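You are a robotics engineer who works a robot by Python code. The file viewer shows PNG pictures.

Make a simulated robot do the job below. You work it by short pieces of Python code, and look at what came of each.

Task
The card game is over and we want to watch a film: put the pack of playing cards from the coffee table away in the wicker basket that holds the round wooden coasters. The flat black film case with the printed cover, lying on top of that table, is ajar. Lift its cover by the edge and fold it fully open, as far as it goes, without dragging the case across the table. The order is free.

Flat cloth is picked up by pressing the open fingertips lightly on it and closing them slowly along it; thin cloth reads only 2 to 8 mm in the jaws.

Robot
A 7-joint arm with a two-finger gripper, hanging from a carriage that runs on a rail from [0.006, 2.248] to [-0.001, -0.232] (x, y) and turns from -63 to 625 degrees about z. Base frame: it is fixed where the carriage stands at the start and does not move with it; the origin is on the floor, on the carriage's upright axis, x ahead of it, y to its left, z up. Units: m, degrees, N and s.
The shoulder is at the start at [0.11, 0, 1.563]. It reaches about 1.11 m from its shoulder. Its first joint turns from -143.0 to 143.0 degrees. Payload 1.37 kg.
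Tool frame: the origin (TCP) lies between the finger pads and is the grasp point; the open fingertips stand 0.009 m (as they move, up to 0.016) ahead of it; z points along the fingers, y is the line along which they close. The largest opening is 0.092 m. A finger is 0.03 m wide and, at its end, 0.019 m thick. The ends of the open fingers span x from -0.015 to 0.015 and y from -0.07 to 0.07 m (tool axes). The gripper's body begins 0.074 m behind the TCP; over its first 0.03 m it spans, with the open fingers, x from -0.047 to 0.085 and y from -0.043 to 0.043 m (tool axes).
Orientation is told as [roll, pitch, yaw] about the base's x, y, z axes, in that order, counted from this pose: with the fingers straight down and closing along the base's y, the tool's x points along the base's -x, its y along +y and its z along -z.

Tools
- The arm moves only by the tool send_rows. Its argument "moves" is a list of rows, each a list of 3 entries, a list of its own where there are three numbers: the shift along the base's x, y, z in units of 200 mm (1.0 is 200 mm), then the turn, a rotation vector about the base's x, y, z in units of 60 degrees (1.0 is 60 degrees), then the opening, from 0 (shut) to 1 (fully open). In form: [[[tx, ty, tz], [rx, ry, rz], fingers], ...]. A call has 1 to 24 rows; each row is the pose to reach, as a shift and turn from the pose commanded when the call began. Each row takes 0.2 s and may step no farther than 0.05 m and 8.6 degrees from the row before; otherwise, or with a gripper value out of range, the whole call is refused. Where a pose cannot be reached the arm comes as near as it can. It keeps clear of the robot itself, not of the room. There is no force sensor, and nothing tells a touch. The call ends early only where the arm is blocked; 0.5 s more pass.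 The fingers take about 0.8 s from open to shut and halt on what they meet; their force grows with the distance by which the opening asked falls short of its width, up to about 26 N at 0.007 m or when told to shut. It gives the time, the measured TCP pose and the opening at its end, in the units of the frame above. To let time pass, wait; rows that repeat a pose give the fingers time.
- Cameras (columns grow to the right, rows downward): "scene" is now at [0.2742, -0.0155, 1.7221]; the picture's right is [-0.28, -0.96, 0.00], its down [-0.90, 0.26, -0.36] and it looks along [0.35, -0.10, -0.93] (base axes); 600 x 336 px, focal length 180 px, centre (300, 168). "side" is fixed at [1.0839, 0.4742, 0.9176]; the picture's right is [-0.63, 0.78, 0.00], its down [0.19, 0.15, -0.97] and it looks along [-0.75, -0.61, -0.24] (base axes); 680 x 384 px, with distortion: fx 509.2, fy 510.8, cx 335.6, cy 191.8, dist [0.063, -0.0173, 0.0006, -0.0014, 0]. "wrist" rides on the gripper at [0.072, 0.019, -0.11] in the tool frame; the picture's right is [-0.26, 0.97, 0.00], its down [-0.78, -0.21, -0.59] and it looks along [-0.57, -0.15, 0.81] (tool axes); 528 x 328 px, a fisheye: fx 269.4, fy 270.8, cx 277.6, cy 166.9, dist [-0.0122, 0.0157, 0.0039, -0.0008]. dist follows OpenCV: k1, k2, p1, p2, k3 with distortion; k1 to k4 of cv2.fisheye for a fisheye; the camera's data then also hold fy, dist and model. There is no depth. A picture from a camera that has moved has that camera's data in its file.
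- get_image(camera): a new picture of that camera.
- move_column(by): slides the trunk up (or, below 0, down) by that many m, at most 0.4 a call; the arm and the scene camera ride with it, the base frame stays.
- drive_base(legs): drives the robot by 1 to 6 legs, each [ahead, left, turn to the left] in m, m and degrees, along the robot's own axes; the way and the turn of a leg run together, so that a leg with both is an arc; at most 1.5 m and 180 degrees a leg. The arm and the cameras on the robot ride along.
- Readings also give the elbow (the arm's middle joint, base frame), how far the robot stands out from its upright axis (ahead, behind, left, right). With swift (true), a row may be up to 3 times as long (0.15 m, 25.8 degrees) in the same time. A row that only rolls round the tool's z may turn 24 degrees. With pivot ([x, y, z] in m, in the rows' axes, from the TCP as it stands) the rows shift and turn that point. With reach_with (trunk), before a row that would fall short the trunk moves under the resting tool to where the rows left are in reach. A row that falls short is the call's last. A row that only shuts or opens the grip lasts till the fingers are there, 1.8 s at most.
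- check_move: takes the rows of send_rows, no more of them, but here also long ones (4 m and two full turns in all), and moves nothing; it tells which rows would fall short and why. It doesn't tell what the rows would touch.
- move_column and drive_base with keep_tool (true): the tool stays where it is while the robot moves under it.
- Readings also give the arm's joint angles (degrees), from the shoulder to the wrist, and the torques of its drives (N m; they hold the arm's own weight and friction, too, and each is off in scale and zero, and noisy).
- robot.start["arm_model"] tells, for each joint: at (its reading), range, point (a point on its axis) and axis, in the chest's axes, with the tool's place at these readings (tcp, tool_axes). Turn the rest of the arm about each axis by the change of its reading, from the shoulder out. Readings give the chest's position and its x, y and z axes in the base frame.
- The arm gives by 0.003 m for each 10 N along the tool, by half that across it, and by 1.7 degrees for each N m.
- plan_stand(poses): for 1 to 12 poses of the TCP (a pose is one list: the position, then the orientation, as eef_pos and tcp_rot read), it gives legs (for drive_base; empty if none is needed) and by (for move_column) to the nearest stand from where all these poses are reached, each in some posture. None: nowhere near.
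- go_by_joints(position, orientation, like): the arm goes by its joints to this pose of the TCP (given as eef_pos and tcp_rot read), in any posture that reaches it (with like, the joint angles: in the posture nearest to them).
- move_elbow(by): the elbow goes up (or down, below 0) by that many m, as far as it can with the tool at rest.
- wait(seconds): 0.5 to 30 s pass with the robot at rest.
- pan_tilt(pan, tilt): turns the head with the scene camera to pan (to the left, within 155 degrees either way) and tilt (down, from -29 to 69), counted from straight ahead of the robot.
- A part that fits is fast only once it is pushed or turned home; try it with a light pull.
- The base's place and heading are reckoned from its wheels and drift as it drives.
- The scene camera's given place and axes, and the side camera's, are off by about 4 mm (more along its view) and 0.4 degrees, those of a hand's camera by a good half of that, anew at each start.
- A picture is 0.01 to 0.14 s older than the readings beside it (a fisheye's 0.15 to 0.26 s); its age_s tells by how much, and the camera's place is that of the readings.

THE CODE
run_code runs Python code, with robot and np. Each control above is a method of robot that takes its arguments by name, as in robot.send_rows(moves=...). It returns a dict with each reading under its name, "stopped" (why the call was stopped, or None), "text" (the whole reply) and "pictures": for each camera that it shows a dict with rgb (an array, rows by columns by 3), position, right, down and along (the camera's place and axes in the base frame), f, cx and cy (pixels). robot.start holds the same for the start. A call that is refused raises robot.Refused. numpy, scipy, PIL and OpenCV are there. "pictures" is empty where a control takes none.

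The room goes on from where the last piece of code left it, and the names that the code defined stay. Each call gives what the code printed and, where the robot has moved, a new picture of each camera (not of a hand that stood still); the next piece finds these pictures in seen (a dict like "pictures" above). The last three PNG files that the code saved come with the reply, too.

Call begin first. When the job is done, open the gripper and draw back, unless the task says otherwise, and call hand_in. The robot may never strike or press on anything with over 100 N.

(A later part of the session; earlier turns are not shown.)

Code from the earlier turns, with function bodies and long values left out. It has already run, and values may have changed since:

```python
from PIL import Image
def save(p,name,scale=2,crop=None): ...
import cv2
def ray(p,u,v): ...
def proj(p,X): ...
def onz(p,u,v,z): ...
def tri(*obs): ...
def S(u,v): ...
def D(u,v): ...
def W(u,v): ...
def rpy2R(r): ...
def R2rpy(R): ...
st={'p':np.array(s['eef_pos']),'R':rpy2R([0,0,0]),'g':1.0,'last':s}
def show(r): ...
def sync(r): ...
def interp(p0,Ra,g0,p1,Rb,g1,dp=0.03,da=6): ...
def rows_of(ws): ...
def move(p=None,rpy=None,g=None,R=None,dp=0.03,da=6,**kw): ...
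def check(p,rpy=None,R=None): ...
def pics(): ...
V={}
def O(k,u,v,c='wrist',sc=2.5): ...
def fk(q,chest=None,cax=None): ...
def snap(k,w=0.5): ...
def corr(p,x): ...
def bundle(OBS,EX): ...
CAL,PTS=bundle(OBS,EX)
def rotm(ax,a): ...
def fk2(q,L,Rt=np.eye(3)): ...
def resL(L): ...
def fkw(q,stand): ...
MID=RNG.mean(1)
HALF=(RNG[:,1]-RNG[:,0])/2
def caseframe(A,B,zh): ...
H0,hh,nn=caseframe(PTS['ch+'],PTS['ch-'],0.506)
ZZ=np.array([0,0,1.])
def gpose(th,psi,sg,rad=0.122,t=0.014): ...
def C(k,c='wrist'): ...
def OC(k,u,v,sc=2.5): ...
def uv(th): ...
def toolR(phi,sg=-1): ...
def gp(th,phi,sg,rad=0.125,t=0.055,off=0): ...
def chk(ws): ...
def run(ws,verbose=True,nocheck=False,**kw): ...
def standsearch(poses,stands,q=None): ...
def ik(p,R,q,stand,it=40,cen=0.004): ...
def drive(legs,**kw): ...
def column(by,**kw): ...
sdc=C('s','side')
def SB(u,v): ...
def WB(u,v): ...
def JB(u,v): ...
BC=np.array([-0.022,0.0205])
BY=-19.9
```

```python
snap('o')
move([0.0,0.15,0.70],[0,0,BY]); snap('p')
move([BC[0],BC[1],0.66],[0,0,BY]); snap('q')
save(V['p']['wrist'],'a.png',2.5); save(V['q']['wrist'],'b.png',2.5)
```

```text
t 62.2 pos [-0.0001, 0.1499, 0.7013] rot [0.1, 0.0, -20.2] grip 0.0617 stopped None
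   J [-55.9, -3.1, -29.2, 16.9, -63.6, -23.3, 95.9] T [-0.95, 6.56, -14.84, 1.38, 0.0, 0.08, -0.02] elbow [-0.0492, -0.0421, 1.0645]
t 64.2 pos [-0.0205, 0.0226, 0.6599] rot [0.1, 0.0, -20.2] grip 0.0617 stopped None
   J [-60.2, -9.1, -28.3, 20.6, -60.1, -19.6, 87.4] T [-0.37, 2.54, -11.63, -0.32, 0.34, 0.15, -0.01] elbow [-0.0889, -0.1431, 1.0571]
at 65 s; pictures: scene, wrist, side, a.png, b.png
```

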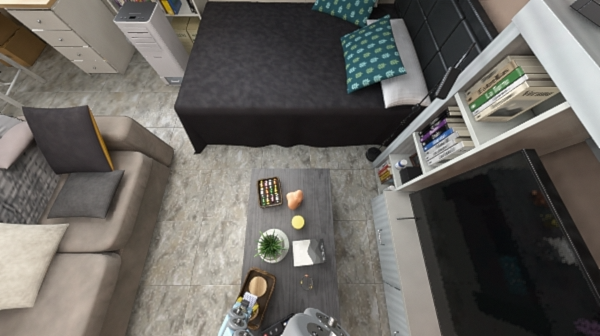

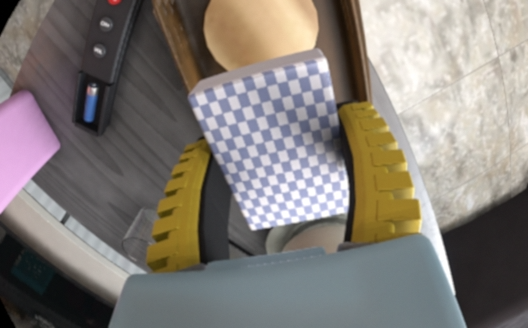

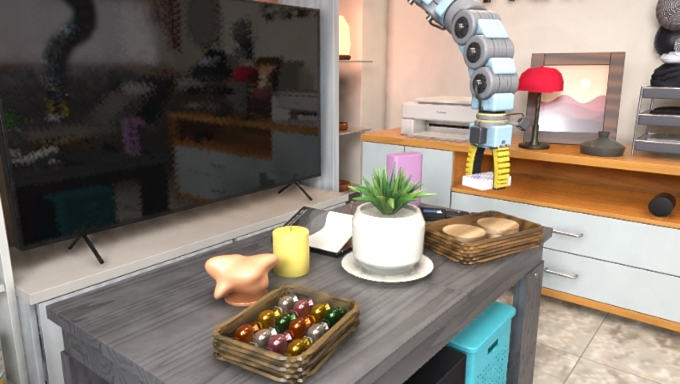

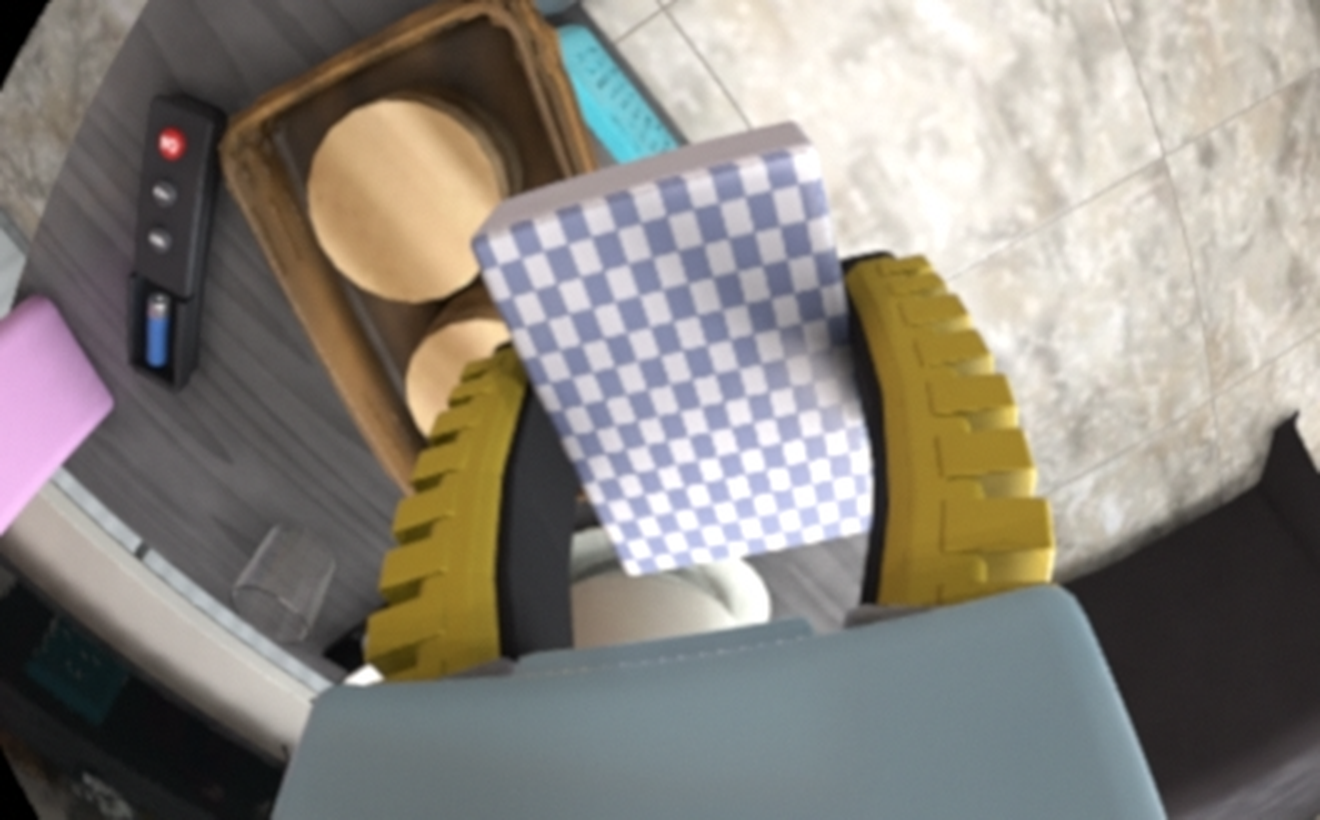

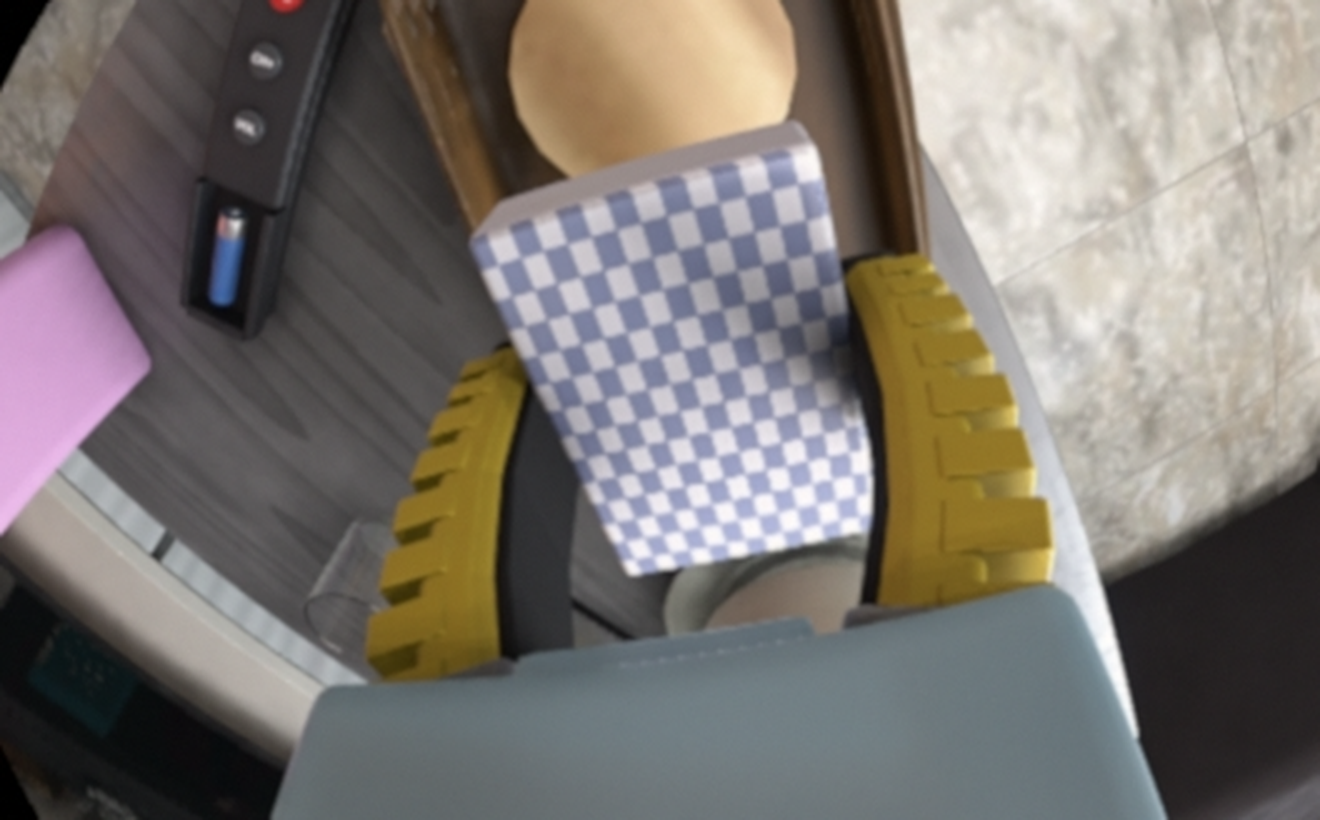

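```python
def projN(p,X):
    X=X-p['position']; c=np.stack([X@p['right'],X@p['down'],X@p['along']],-1)
    f=p['f'];fy=p.get('fy',f); m=p.get('model')
    if m=='fisheye':
        r=np.hypot(c[...,0],c[...,1])+1e-12; t=np.arctan2(r,c[...,2]);k=p['dist']; td=t*(1+k[0]*t**2+k[1]*t**4+k[2]*t**6+k[3]*t**8)
        return np.stack([p['cx']+f*td*c[...,0]/r,p['cy']+fy*td*c[...,1]/r],-1)
    x,y=c[...,0]/c[...,2],c[...,1]/c[...,2]
    if m=='radial':
        k1,k2,p1,p2,k3=p['dist']; r2=x*x+y*y; s_=1+k1*r2+k2*r2*r2+k3*r2**3
        x,y=x*s_+2*p1*x*y+p2*(r2+2*x*x), y*s_+p1*(r2+2*y*y)+2*p2*x*y
    return np.stack([p['cx']+f*x,p['cy']+fy*y],-1)
def ortho(p,o,ex,ey,w,h,res=0.0005,grid=0.02):
    a=np.arange(-w,w,res);b=np.arange(h,-h,-res);A,B=np.meshgrid(a,b)
    X=np.array(o)+A[...,None]*np.array(ex)+B[...,None]*np.array(ey)
    uvp=projN(p,X).astype(np.float32)
    im=cv2.remap(p['rgb'],uvp[...,0],uvp[...,1],cv2.INTER_CUBIC).copy()
    if grid:
        for i in range(-20,21):
            for j in range(-20,21):
                cv2.circle(im,(int(round((i*grid+w)/res)),int(round((h-j*grid)/res))),3 if i==j==0 else 1,(0,255,0) if i and j else (255,0,0),-1)
    return im
ex=np.array([np.cos(np.radians(BY)),np.sin(np.radians(BY)),0]);ey=np.cross(ZZ,ex)
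ims=[ortho(C(k),[*BC,0.540],ex,ey,0.16,0.11) for k in ['b2','o','p','q']]
Image.fromarray(np.vstack([np.hstack(ims[:2]),np.hstack(ims[2:])])).save('a.png')
```

```text
at 65 s; pictures: a.png
```

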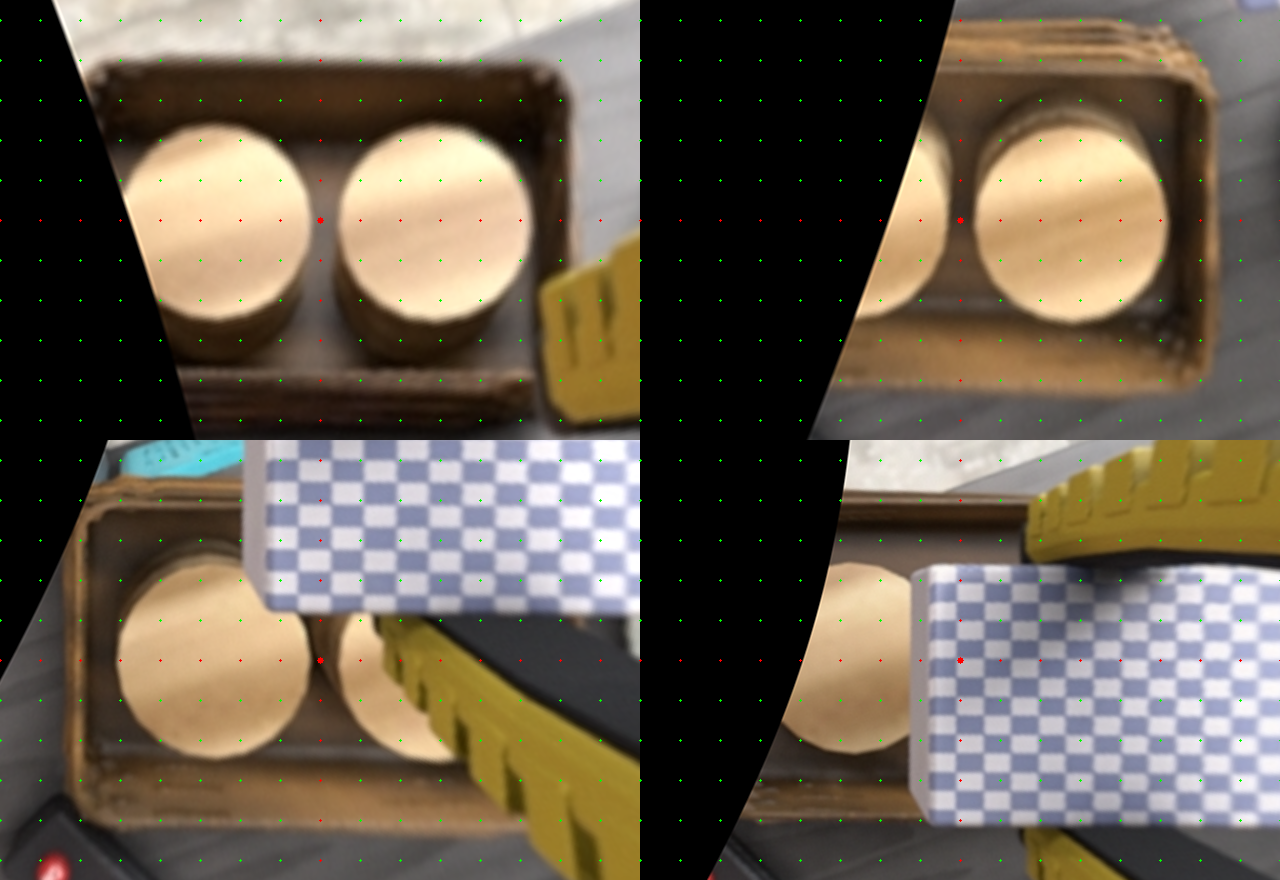

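```python
move([BC[0]+0.001,BC[1],0.58],dp=0.015)
for z in [0.570,0.564,0.561,0.558,0.555]:
    r=move([BC[0]+0.001,BC[1],z],verbose=False); r=robot.wait(seconds=0.5)
    print(z,r['eef_pos'],r['tcp_rot'],r['grip_width'],r['joint torques'])
    if r['eef_pos'][2]-z>0.003: break
snap('r')
save(V['r']['side'],'a.png',8,(415,170,555,275)); save(V['r']['wrist'],'b.png',2.5)
```

```text
t 66.3 pos [-0.0198, 0.0221, 0.579] rot [0.0, 0.0, -20.2] grip 0.0617 stopped None
   J [-48.8, -6.2, -20.3, 13.9, -56.2, -16.0, 98.3] T [-0.48, 1.65, -12.3, -0.06, 0.23, 0.01, -0.02] elbow [-0.05, -0.1251, 1.0043]
0.57 [-0.0211, 0.0227, 0.5707] [0.1, 0.0, -20.2] 0.0617 [-0.62, 2.13, -12.13, 0.43, 0.1, -0.01, 0.0]
0.564 [-0.0213, 0.0218, 0.5635] [0.1, 0.0, -20.2] 0.0617 [-0.56, 2.31, -12.2, 0.36, 0.23, 0.2, -0.06]
0.561 [-0.0223, 0.0212, 0.5593] [0.0, 0.0, -20.2] 0.0617 [-0.81, 1.49, -12.52, -0.19, 0.2, 0.06, 0.05]
0.558 [-0.0226, 0.0227, 0.5608] [-0.1, -0.1, -20.2] 0.062 [-0.77, 1.81, -9.31, -1.82, 0.42, 1.01, 0.13]
0.555 [-0.023, 0.0217, 0.5594] [-0.1, -0.1, -20.3] 0.062 [0.16, 0.29, -2.1, -3.41, 0.27, 0.15, -0.01]
at 72 s; pictures: scene, wrist, side, a.png, b.png
```

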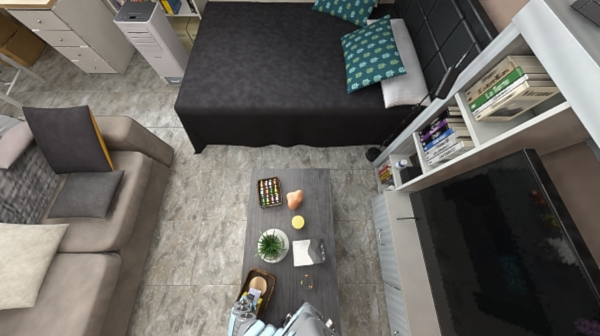

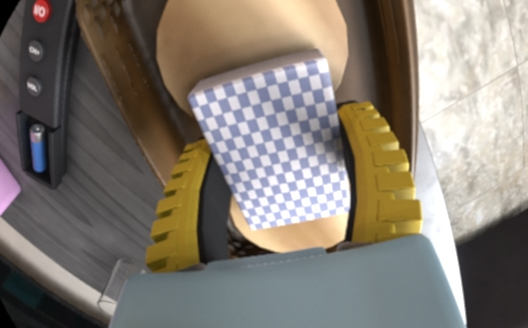

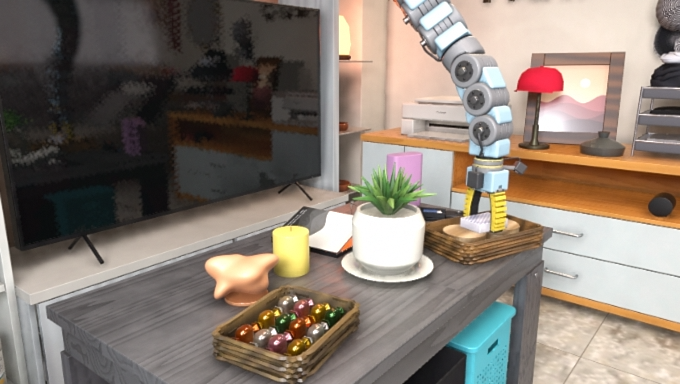

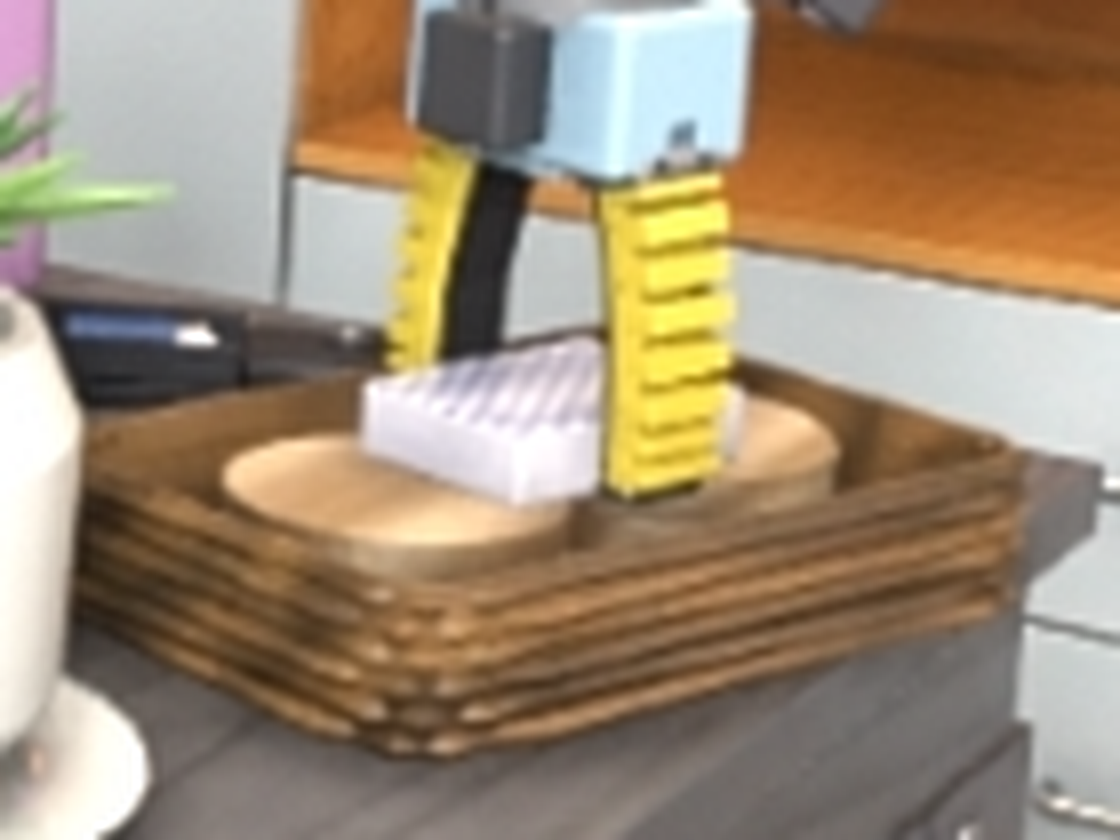

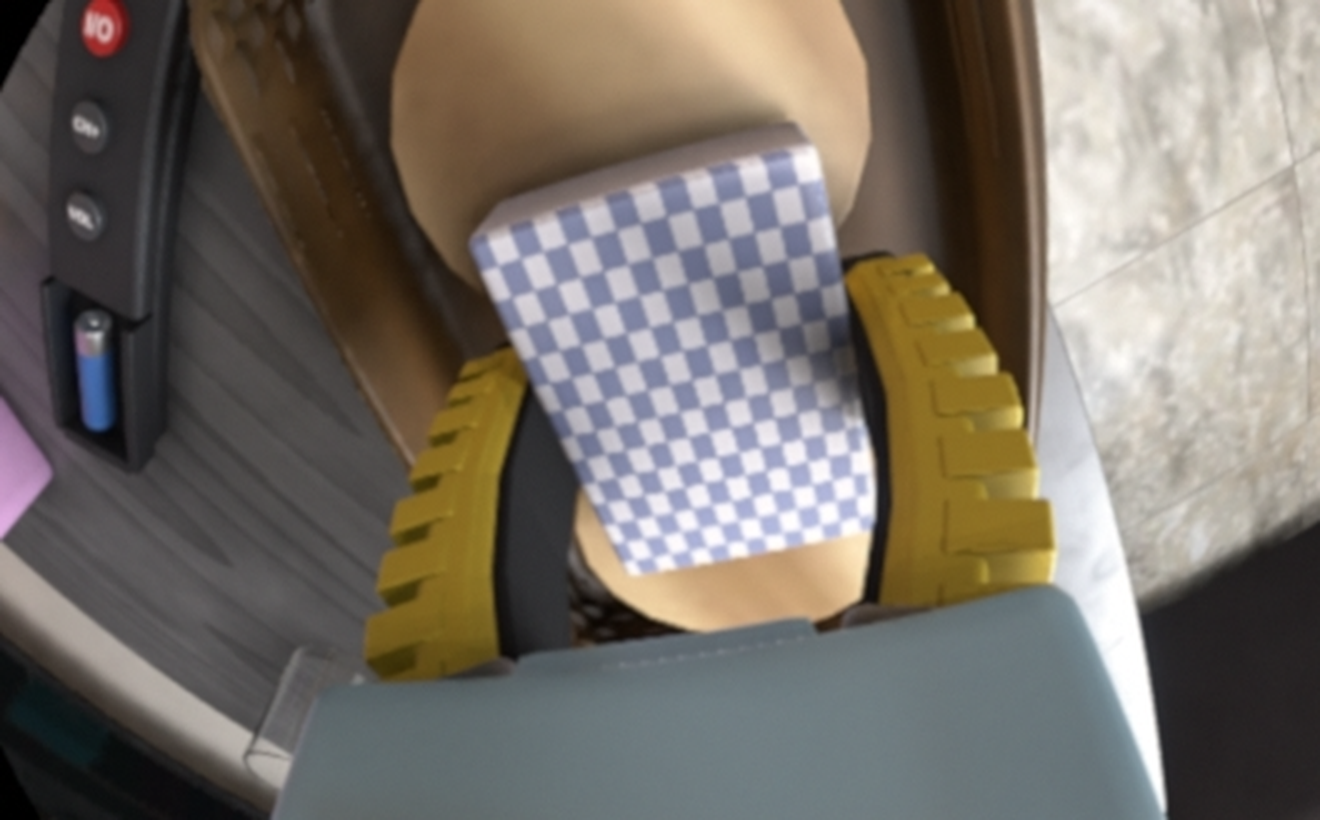

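```python
move([BC[0]+0.001,BC[1],0.560])
run([(st['p'],st['R'],g) for g in (0.62,0.68,0.74,0.8,0.88,0.96,1,1)])
snap('t')
for z in [0.552,0.547,0.544,0.541]:
    r=move([BC[0]+0.001,BC[1],z],verbose=False); r=robot.wait(seconds=0.5)
    print(z,r['eef_pos'],r['tcp_rot'],r['grip_width'],r['joint torques'])
    if r['eef_pos'][2]-z>0.0025 or r['joint torques'][2]>-8: break
snap('u')
move([BC[0],BC[1],0.66],dp=0.02); snap('v')
save(V['u']['side'],'a.png',8,(415,170,555,275)); save(V['u']['wrist'],'b.png',2.5); save(V['v']['wrist'],'c.png',2.5)
```

```text
t 72.2 pos [-0.0216, 0.0218, 0.5616] rot [-0.1, -0.1, -20.3] grip 0.0617 stopped None
   J [-46.9, -5.1, -19.0, 11.7, -57.6, -14.9, 103.5] T [0.33, 2.12, -9.24, 1.68, -0.06, -0.05, -0.01] elbow [-0.0395, -0.1185, 0.9886]
t 74.3 pos [-0.0208, 0.0219, 0.5602] rot [-0.1, -0.1, -20.3] grip 0.092 stopped None
   J [-46.8, -5.0, -18.9, 11.7, -57.7, -14.9, 103.6] T [-0.8, 1.62, -12.26, 0.49, 0.04, 0.06, 0.01] elbow [-0.038, -0.1155, 0.9921]
0.552 [-0.0217, 0.0218, 0.5528] [-0.1, -0.1, -20.3] 0.092 [-0.89, 1.86, -12.09, -0.17, 0.17, 0.06, -0.07]
0.547 [-0.0207, 0.0234, 0.5474] [0.0, -0.2, -20.2] 0.092 [-0.58, 1.65, -12.13, 0.03, 0.23, -0.01, -0.02]
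0.544 [-0.0211, 0.0229, 0.5442] [-0.1, -0.2, -20.2] 0.092 [-0.3, 2.45, -12.61, 0.03, 0.22, 0.04, 0.06]
0.541 [-0.0217, 0.0213, 0.5417] [-0.1, -0.2, -20.2] 0.092 [-0.89, 2.15, -12.59, 0.16, 0.19, 0.04, 0.01]
t 81.2 pos [-0.0223, 0.0189, 0.6588] rot [0.0, -0.1, -20.1] grip 0.092 stopped None
   J [-59.8, -9.4, -28.7, 20.7, -61.0, -19.3, 86.8] T [0.29, 2.5, -11.22, 1.57, 0.2, -0.03, -0.04] elbow [-0.0938, -0.1429, 1.0599]
at 82 s; pictures: scene, wrist, side, a.png, b.png, c.png
```

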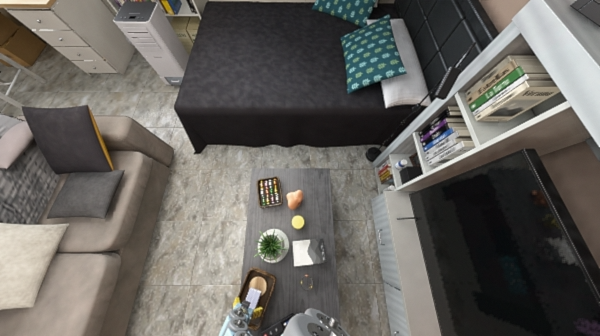

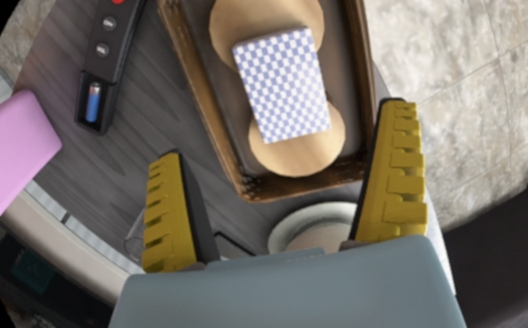

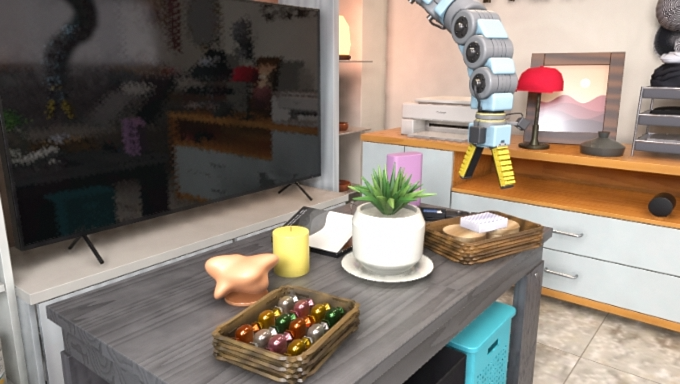

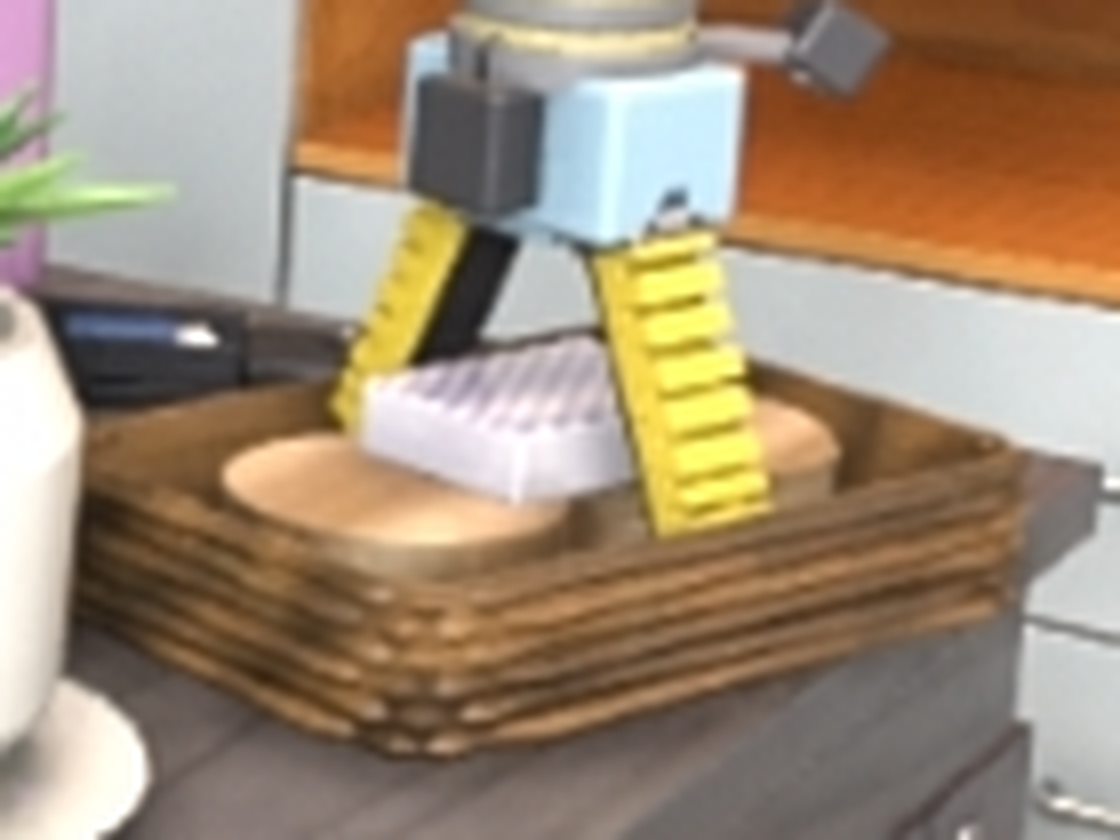

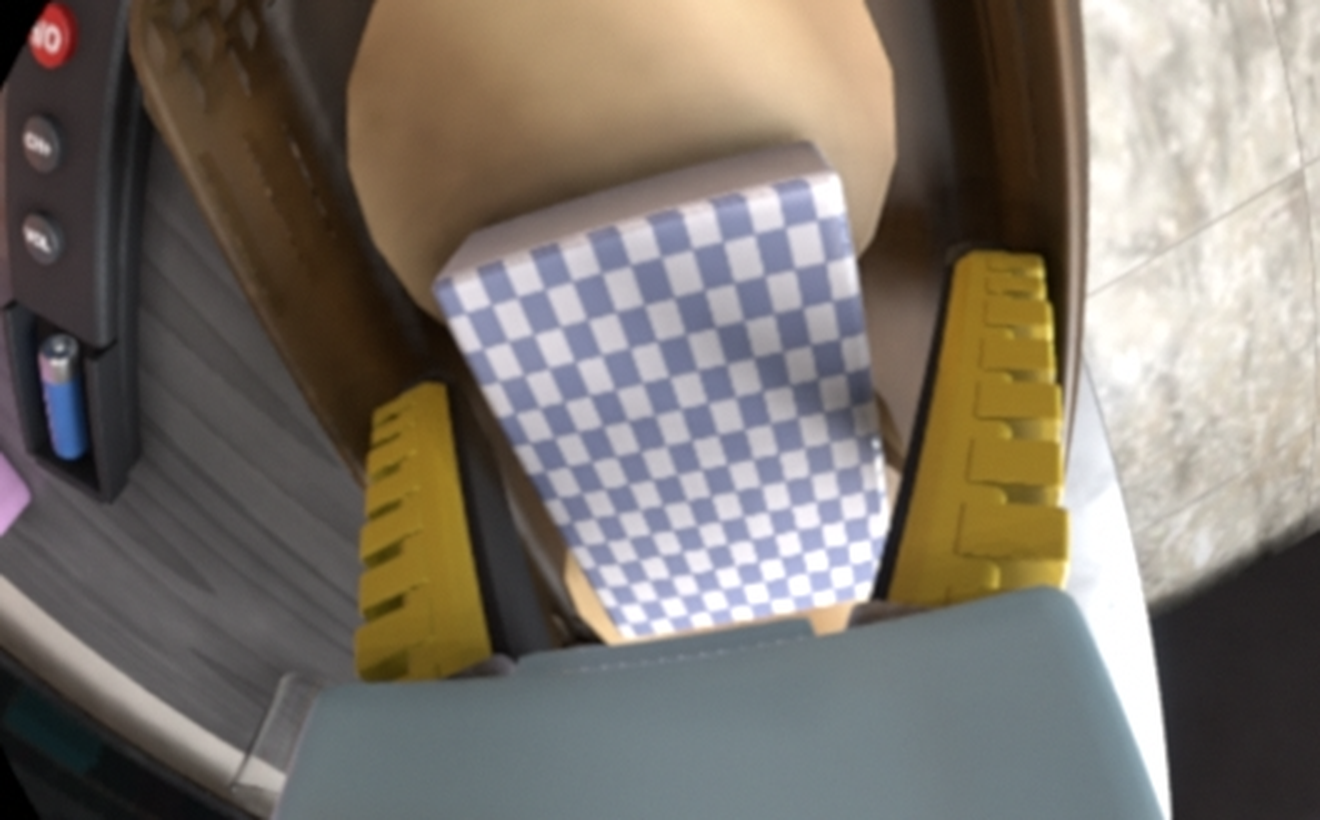

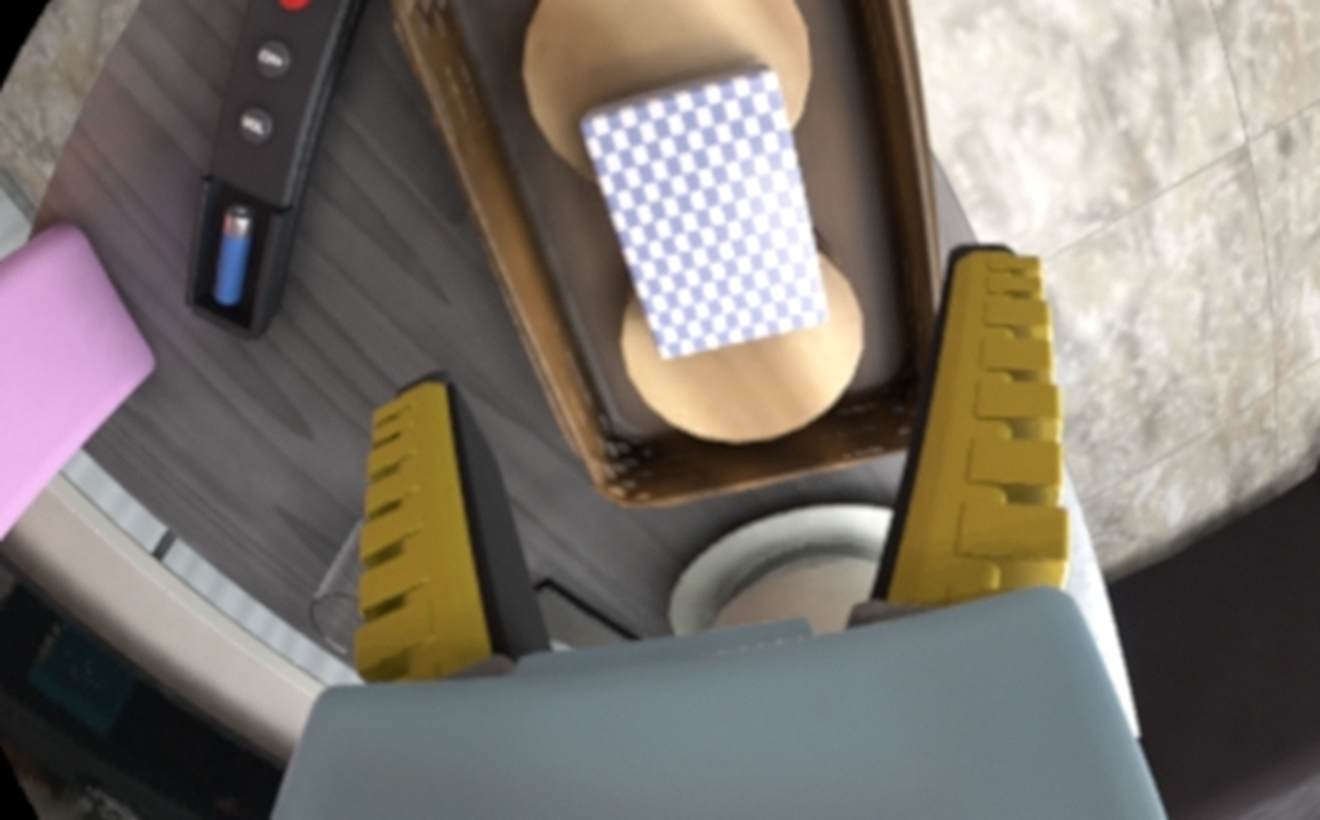

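```python
move([0.02,0.16,0.78],[0,0,BY])
column(0.03)
move([0.2,0.2,0.83],[0,0,-10],dp=0.04)
move([0.48,0.0,0.83],[0,0,10],dp=0.04)
move([0.52,-0.2,0.80],[0,0,40],dp=0.04)
ims=[]
for g in [0.45,0.25,0.1,0.0]:
    move(g=g,verbose=False); v=snap('g%.2f'%g,0.8); print(g,v['r']['grip_width'])
    c=proj(sdc,v['r']['eef_pos']); 
    im=Image.fromarray(v['side']['rgb']).crop((int(c[0])-40,int(c[1])-60,int(c[0])+40,int(c[1])+20)).resize((560,560),Image.LANCZOS)
    im=np.array(im); cv2.circle(im,(int((c[0]-int(c[0])+40.5)*7),int((c[1]-int(c[1])+60.5)*7)),3,(255,0,0),-1); ims.append(im)
Image.fromarray(np.vstack([np.hstack(ims[:2]),np.hstack(ims[2:])])).save('a.png')
print(np.linalg.norm(np.array(v['r']['eef_pos'])-sdc['position']))
```

```text
t 83.5 pos [0.0201, 0.163, 0.7795] rot [-0.1, 0.1, -20.0] grip 0.092 stopped None
   J [-74.8, -1.0, -28.7, 23.5, -57.2, -29.7, 91.3] T [0.22, 8.55, -10.32, 1.07, 0.19, 0.13, 0.1] elbow [-0.0533, -0.0485, 1.0895]
t 84.4 pos [0.0194, 0.1624, 0.81] rot [-0.1, 0.0, -20.1] grip 0.092 stopped None
   J [-75.7, -0.9, -28.5, 23.7, -56.8, -29.9, 91.5] T [-1.21, 7.6, -10.54, 0.96, -0.03, 0.1, -0.07] elbow [-0.0524, -0.0474, 1.1145]
   chest [-0.0003, -0.2203, 1.4947]
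t 85.9 pos [0.2012, 0.2008, 0.8288] rot [0.1, 0.3, -10.2] grip 0.092 stopped None
   J [-59.9, 2.2, -20.6, 24.3, -41.6, -34.0, 65.0] T [-0.38, 9.51, -8.09, 1.72, 0.1, 0.15, -0.01] elbow [0.0681, 0.0136, 1.0964]
t 88.2 pos [0.4806, -0.0025, 0.829] rot [0.3, 0.2, 9.9] grip 0.092 stopped None
   J [-27.0, 2.7, -4.8, 26.0, -9.9, -37.4, 14.4] T [-0.19, 10.66, -1.67, 3.0, 0.0, 0.0, 0.01] elbow [0.2752, -0.0997, 1.0622]
t 89.9 pos [0.5205, -0.1985, 0.8002] rot [0.2, 0.1, 40.3] grip 0.092 stopped None
   J [-10.4, 1.6, 8.2, 25.3, 17.1, -35.2, -26.9] T [-0.63, 9.81, 1.84, 2.21, 0.08, 0.09, -0.01] elbow [0.2996, -0.2507, 1.0593]
0.45 0.0427
0.25 0.0237
0.1 0.011
0.0 0.0
0.883838168193029
at 96 s; pictures: scene, wrist, side, a.png
```

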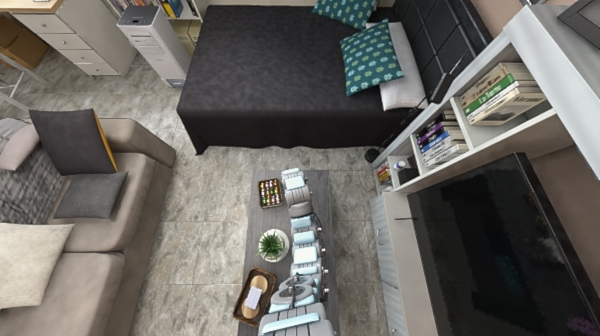

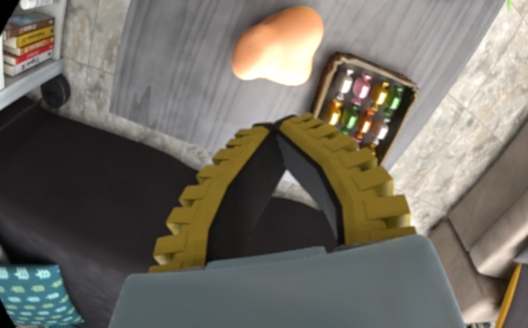

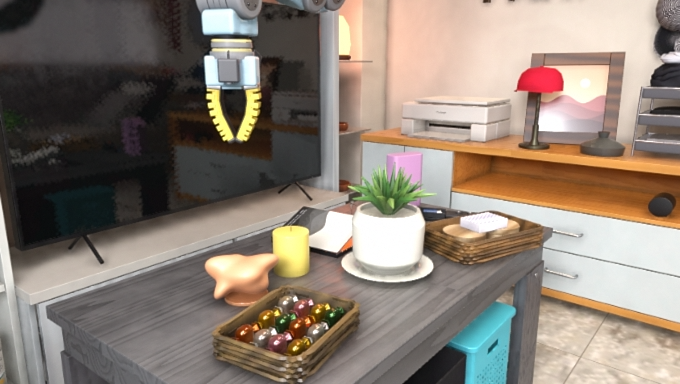

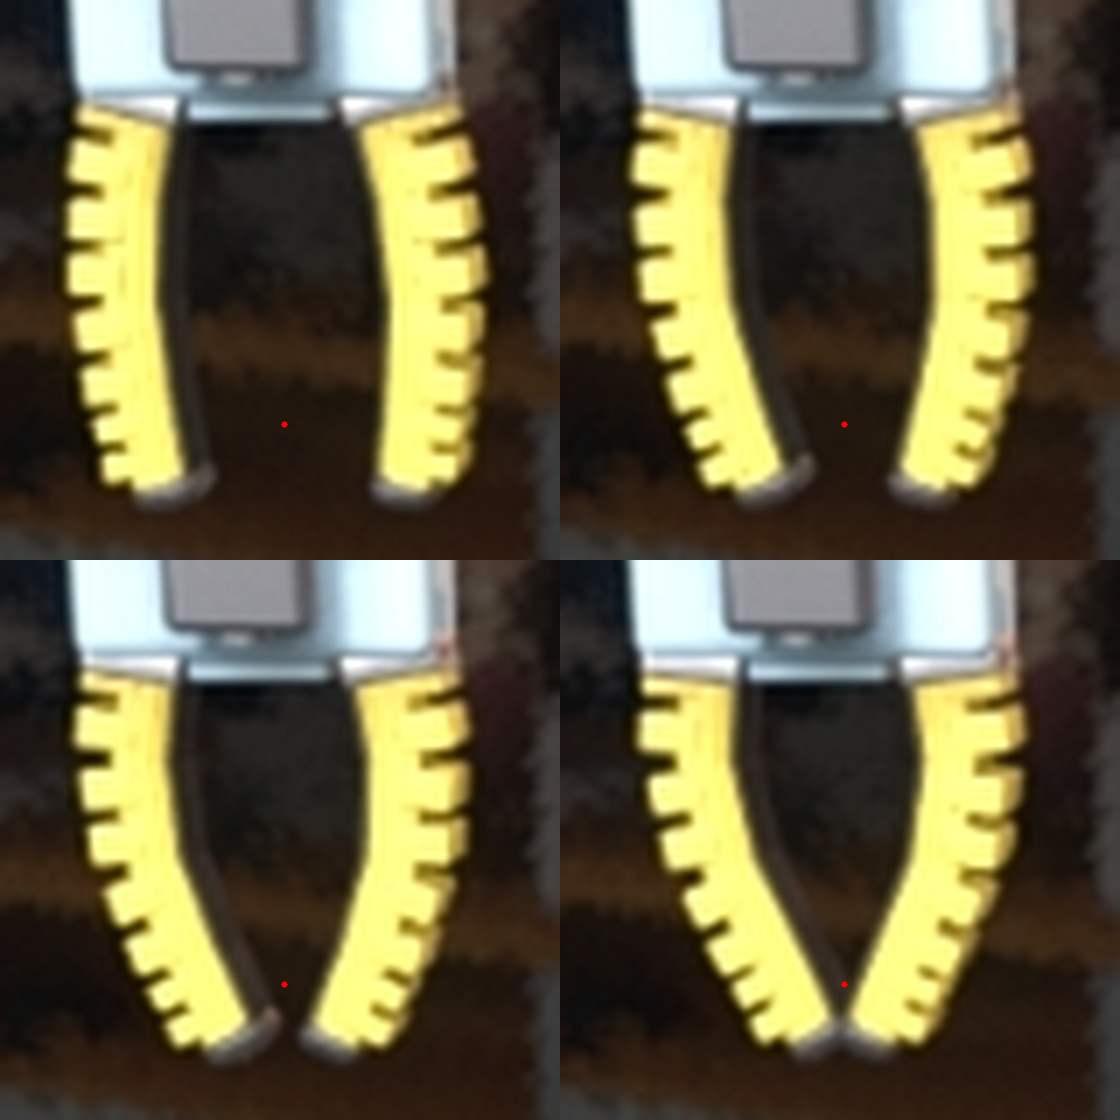

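```python
def phi_of(th): return np.interp(th,[19,60,90,135,180],[47,66,88,118,135])
def tip_pose(th,sg=-1,rad=0.120,t=0.09,off=0.0,phi=None,back=0.0):
    u,w=uv(th);R=toolR(phi_of(th) if phi is None else phi,sg)
    return H0+u*rad+hh*t+w*off-R[:,2]*(0.011+back),R
qn=np.array(st['last']['joint angles'])
for sg in [-1,1]:
  for cz in [1.5,1.46,1.42,1.38,1.34]:
    stand=(-0.22,0,cz); q=qn.copy(); out=[]
    yaw=90 if sg==-1 else -90
    path=[(np.array([0.4,-0.36,0.72]),rpy2R([0,0,yaw*0.7])),(np.array([0.25,-0.36,0.68]),toolR(85,sg)),tip_pose(19,sg,back=0.08)]+[tip_pose(th,sg) for th in [19,40,60,80,100,120,135,150,170]]
    Q=[]
    for p,R in path:
        q,e,pts=ik(p,R,q,stand); out.append(round(float(np.abs((q-MID)/HALF).max()),2) if e<0.003 else None);Q.append(q)
    print(sg,cz,out)
    if cz==1.42: print(np.array(Q).round(0))
```

```text
-1 1.5 [0.68, 0.57, 0.63, None, 0.93, None, None, None, 0.75, None, None, None]
-1 1.46 [0.74, 0.67, 0.75, 0.55, 0.66, 0.82, 0.95, 0.81, 0.7, 0.71, None, None]
-1 1.42 [0.8, 0.78, 0.83, 0.62, 0.64, 0.82, 0.92, 0.81, 0.73, 0.75, 0.95, None]
[[   9.   -4.   25.   28.   48.  -31.  -55.]
 [  35.  -11.   23.   31.   40.  -26. -106.]
 [  -3.  -19.    8.   19.    4.    8.  -79.]
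 [  19.  -12.   11.   14.  -37.   11.  -54.]
 [  53.  -13.   16.   22. -101.   14.   -4.]
 [  52.  -14.   14.   27. -135.   17.   29.]
 [   1.  -14.   20.   29. -151.   20.  103.]
 [ -17.  -10.   25.   27. -133.   25.  115.]
 [ -38.   -6.   26.   20. -116.   27.  112.]
 [ -71.   -5.   27.    9.  -95.   27.   99.]
 [ -27.   10.   14.    2. -157.   26.   78.]
 [ -21.   11.   11.    2. -162.   26.   80.]]
-1 1.38 [0.85, 0.88, 0.87, 0.67, 0.67, 0.8, 0.89, 0.81, 0.78, 0.78, 0.74, None]
-1 1.34 [0.9, 0.99, 0.93, 0.76, 0.7, 0.84, 0.92, 0.84, 0.85, 0.86, 0.83, None]
1 1.5 [0.69, 0.57, 0.63, None, 0.95, None, None, None, None, 0.55, None, None]
1 1.46 [0.74, 0.68, 0.75, 0.57, 0.55, 0.62, 0.62, 0.66, 0.7, 0.68, None, None]
1 1.42 [0.8, 0.78, 0.7, 0.57, 0.61, 0.67, 0.72, 0.71, 0.76, 0.76, 0.56, None]
[[  9.  -4.  25.  28.  48. -31.  71.]
 [ 37. -10.  22.  31.  38. -27.  71.]
 [ 63. -12.  22.  17. 114. -19. -40.]
 [ 71.  -8.  14.  14.  94. -20. -45.]
 [ 66. -12.  15.  22.  74. -17. -10.]
 [ 54. -14.  13.  27.  45. -17.  28.]
 [ 16. -13.  14.  29.  23. -22.  82.]
 [ -7.  -9.  20.  27.  37. -28. 105.]
 [-28.  -5.  23.  21.  52. -30. 107.]
 [-45.  -0.  23.  12.  58. -30.  97.]
 [-15.  15.   9.  -4.  10. -22.  77.]
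 [  6.  12.  -0.   1.  -7. -26.  84.]]
1 1.38 [0.85, 0.89, 0.71, 0.57, 0.65, 0.73, 0.82, 0.77, 0.82, 0.82, 0.79, None]
1 1.34 [0.9, 0.99, 0.8, 0.6, 0.68, 0.84, 0.93, 0.85, 0.87, 0.88, 0.87, 0.69]
at 96 s; pictures: none, as the robot has not moved
```

```python
move([0.42,-0.36,0.81],[0,0,-60],g=0.45,dp=0.04,da=8)
column(-0.075)
move([0.25,-0.32,0.68],R=toolR(88,1)); snap('w1')
move([0.16,-0.30,0.64],R=toolR(75,1)); snap('w2')
def draw(p,polys,scale=2.5,crop=None):
    im=Image.fromarray(p['rgb']); x0=y0=0
    if crop: im=im.crop(crop); x0,y0=crop[:2]
    im=np.array(im.resize((int(im.width*scale),int(im.height*scale)),Image.LANCZOS))
    for P,col in polys:
        for X in P:
            q=(proj(p,X)+.5-[x0,y0])*scale; cv2.circle(im,(int(round(q[0])),int(round(q[1]))),3,col,-1)
    return Image.fromarray(im)
CP=[PTS[k] for k in ['cf+','cf-','ch+','ch-','bf+','bf-']]
draw(C('w1'),[(CP,(255,0,0))]).save('a.png');draw(C('w2'),[(CP,(255,0,0))]).save('b.png')
```

```text
t 98.9 pos [0.419, -0.3585, 0.8092] rot [0.3, 0.2, -60.0] grip 0.045 stopped None
   J [25.3, -2.4, -2.9, 29.9, -5.9, -37.4, 31.4] T [0.06, 7.21, -1.57, 2.85, 0.22, -0.02, 0.07] elbow [0.2217, -0.2529, 1.0448]
t 100.4 pos [0.4204, -0.3587, 0.7358] rot [0.3, 0.2, -60.0] grip 0.0421 stopped None
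   J [25.2, -2.4, -2.8, 30.0, -5.7, -37.5, 31.6] T [0.26, 6.18, -1.17, 3.33, 0.23, -0.06, 0.04] elbow [0.2185, -0.2502, 0.9716]
   chest [-0.0007, -0.22, 1.4218]
t 102.2 pos [0.2495, -0.3213, 0.6786] rot [2.1, -0.2, -85.0] grip 0.0421 stopped None
   J [39.4, -11.4, -5.3, 32.5, -7.4, -31.3, 38.5] T [-0.88, 1.28, -1.73, 2.51, 0.16, -0.12, 0.05] elbow [0.0859, -0.1586, 0.9678]
t 103.9 pos [0.16, -0.2993, 0.6397] rot [15.0, -0.3, -85.3] grip 0.0421 stopped None
   J [73.6, -14.3, 14.4, 29.7, 36.0, -22.4, 20.3] T [-0.65, 0.11, 1.21, 2.55, 0.97, 0.18, 0.05] elbow [-0.0171, -0.1296, 0.9845]
at 104 s; pictures: scene, wrist, side, a.png, b.png
```

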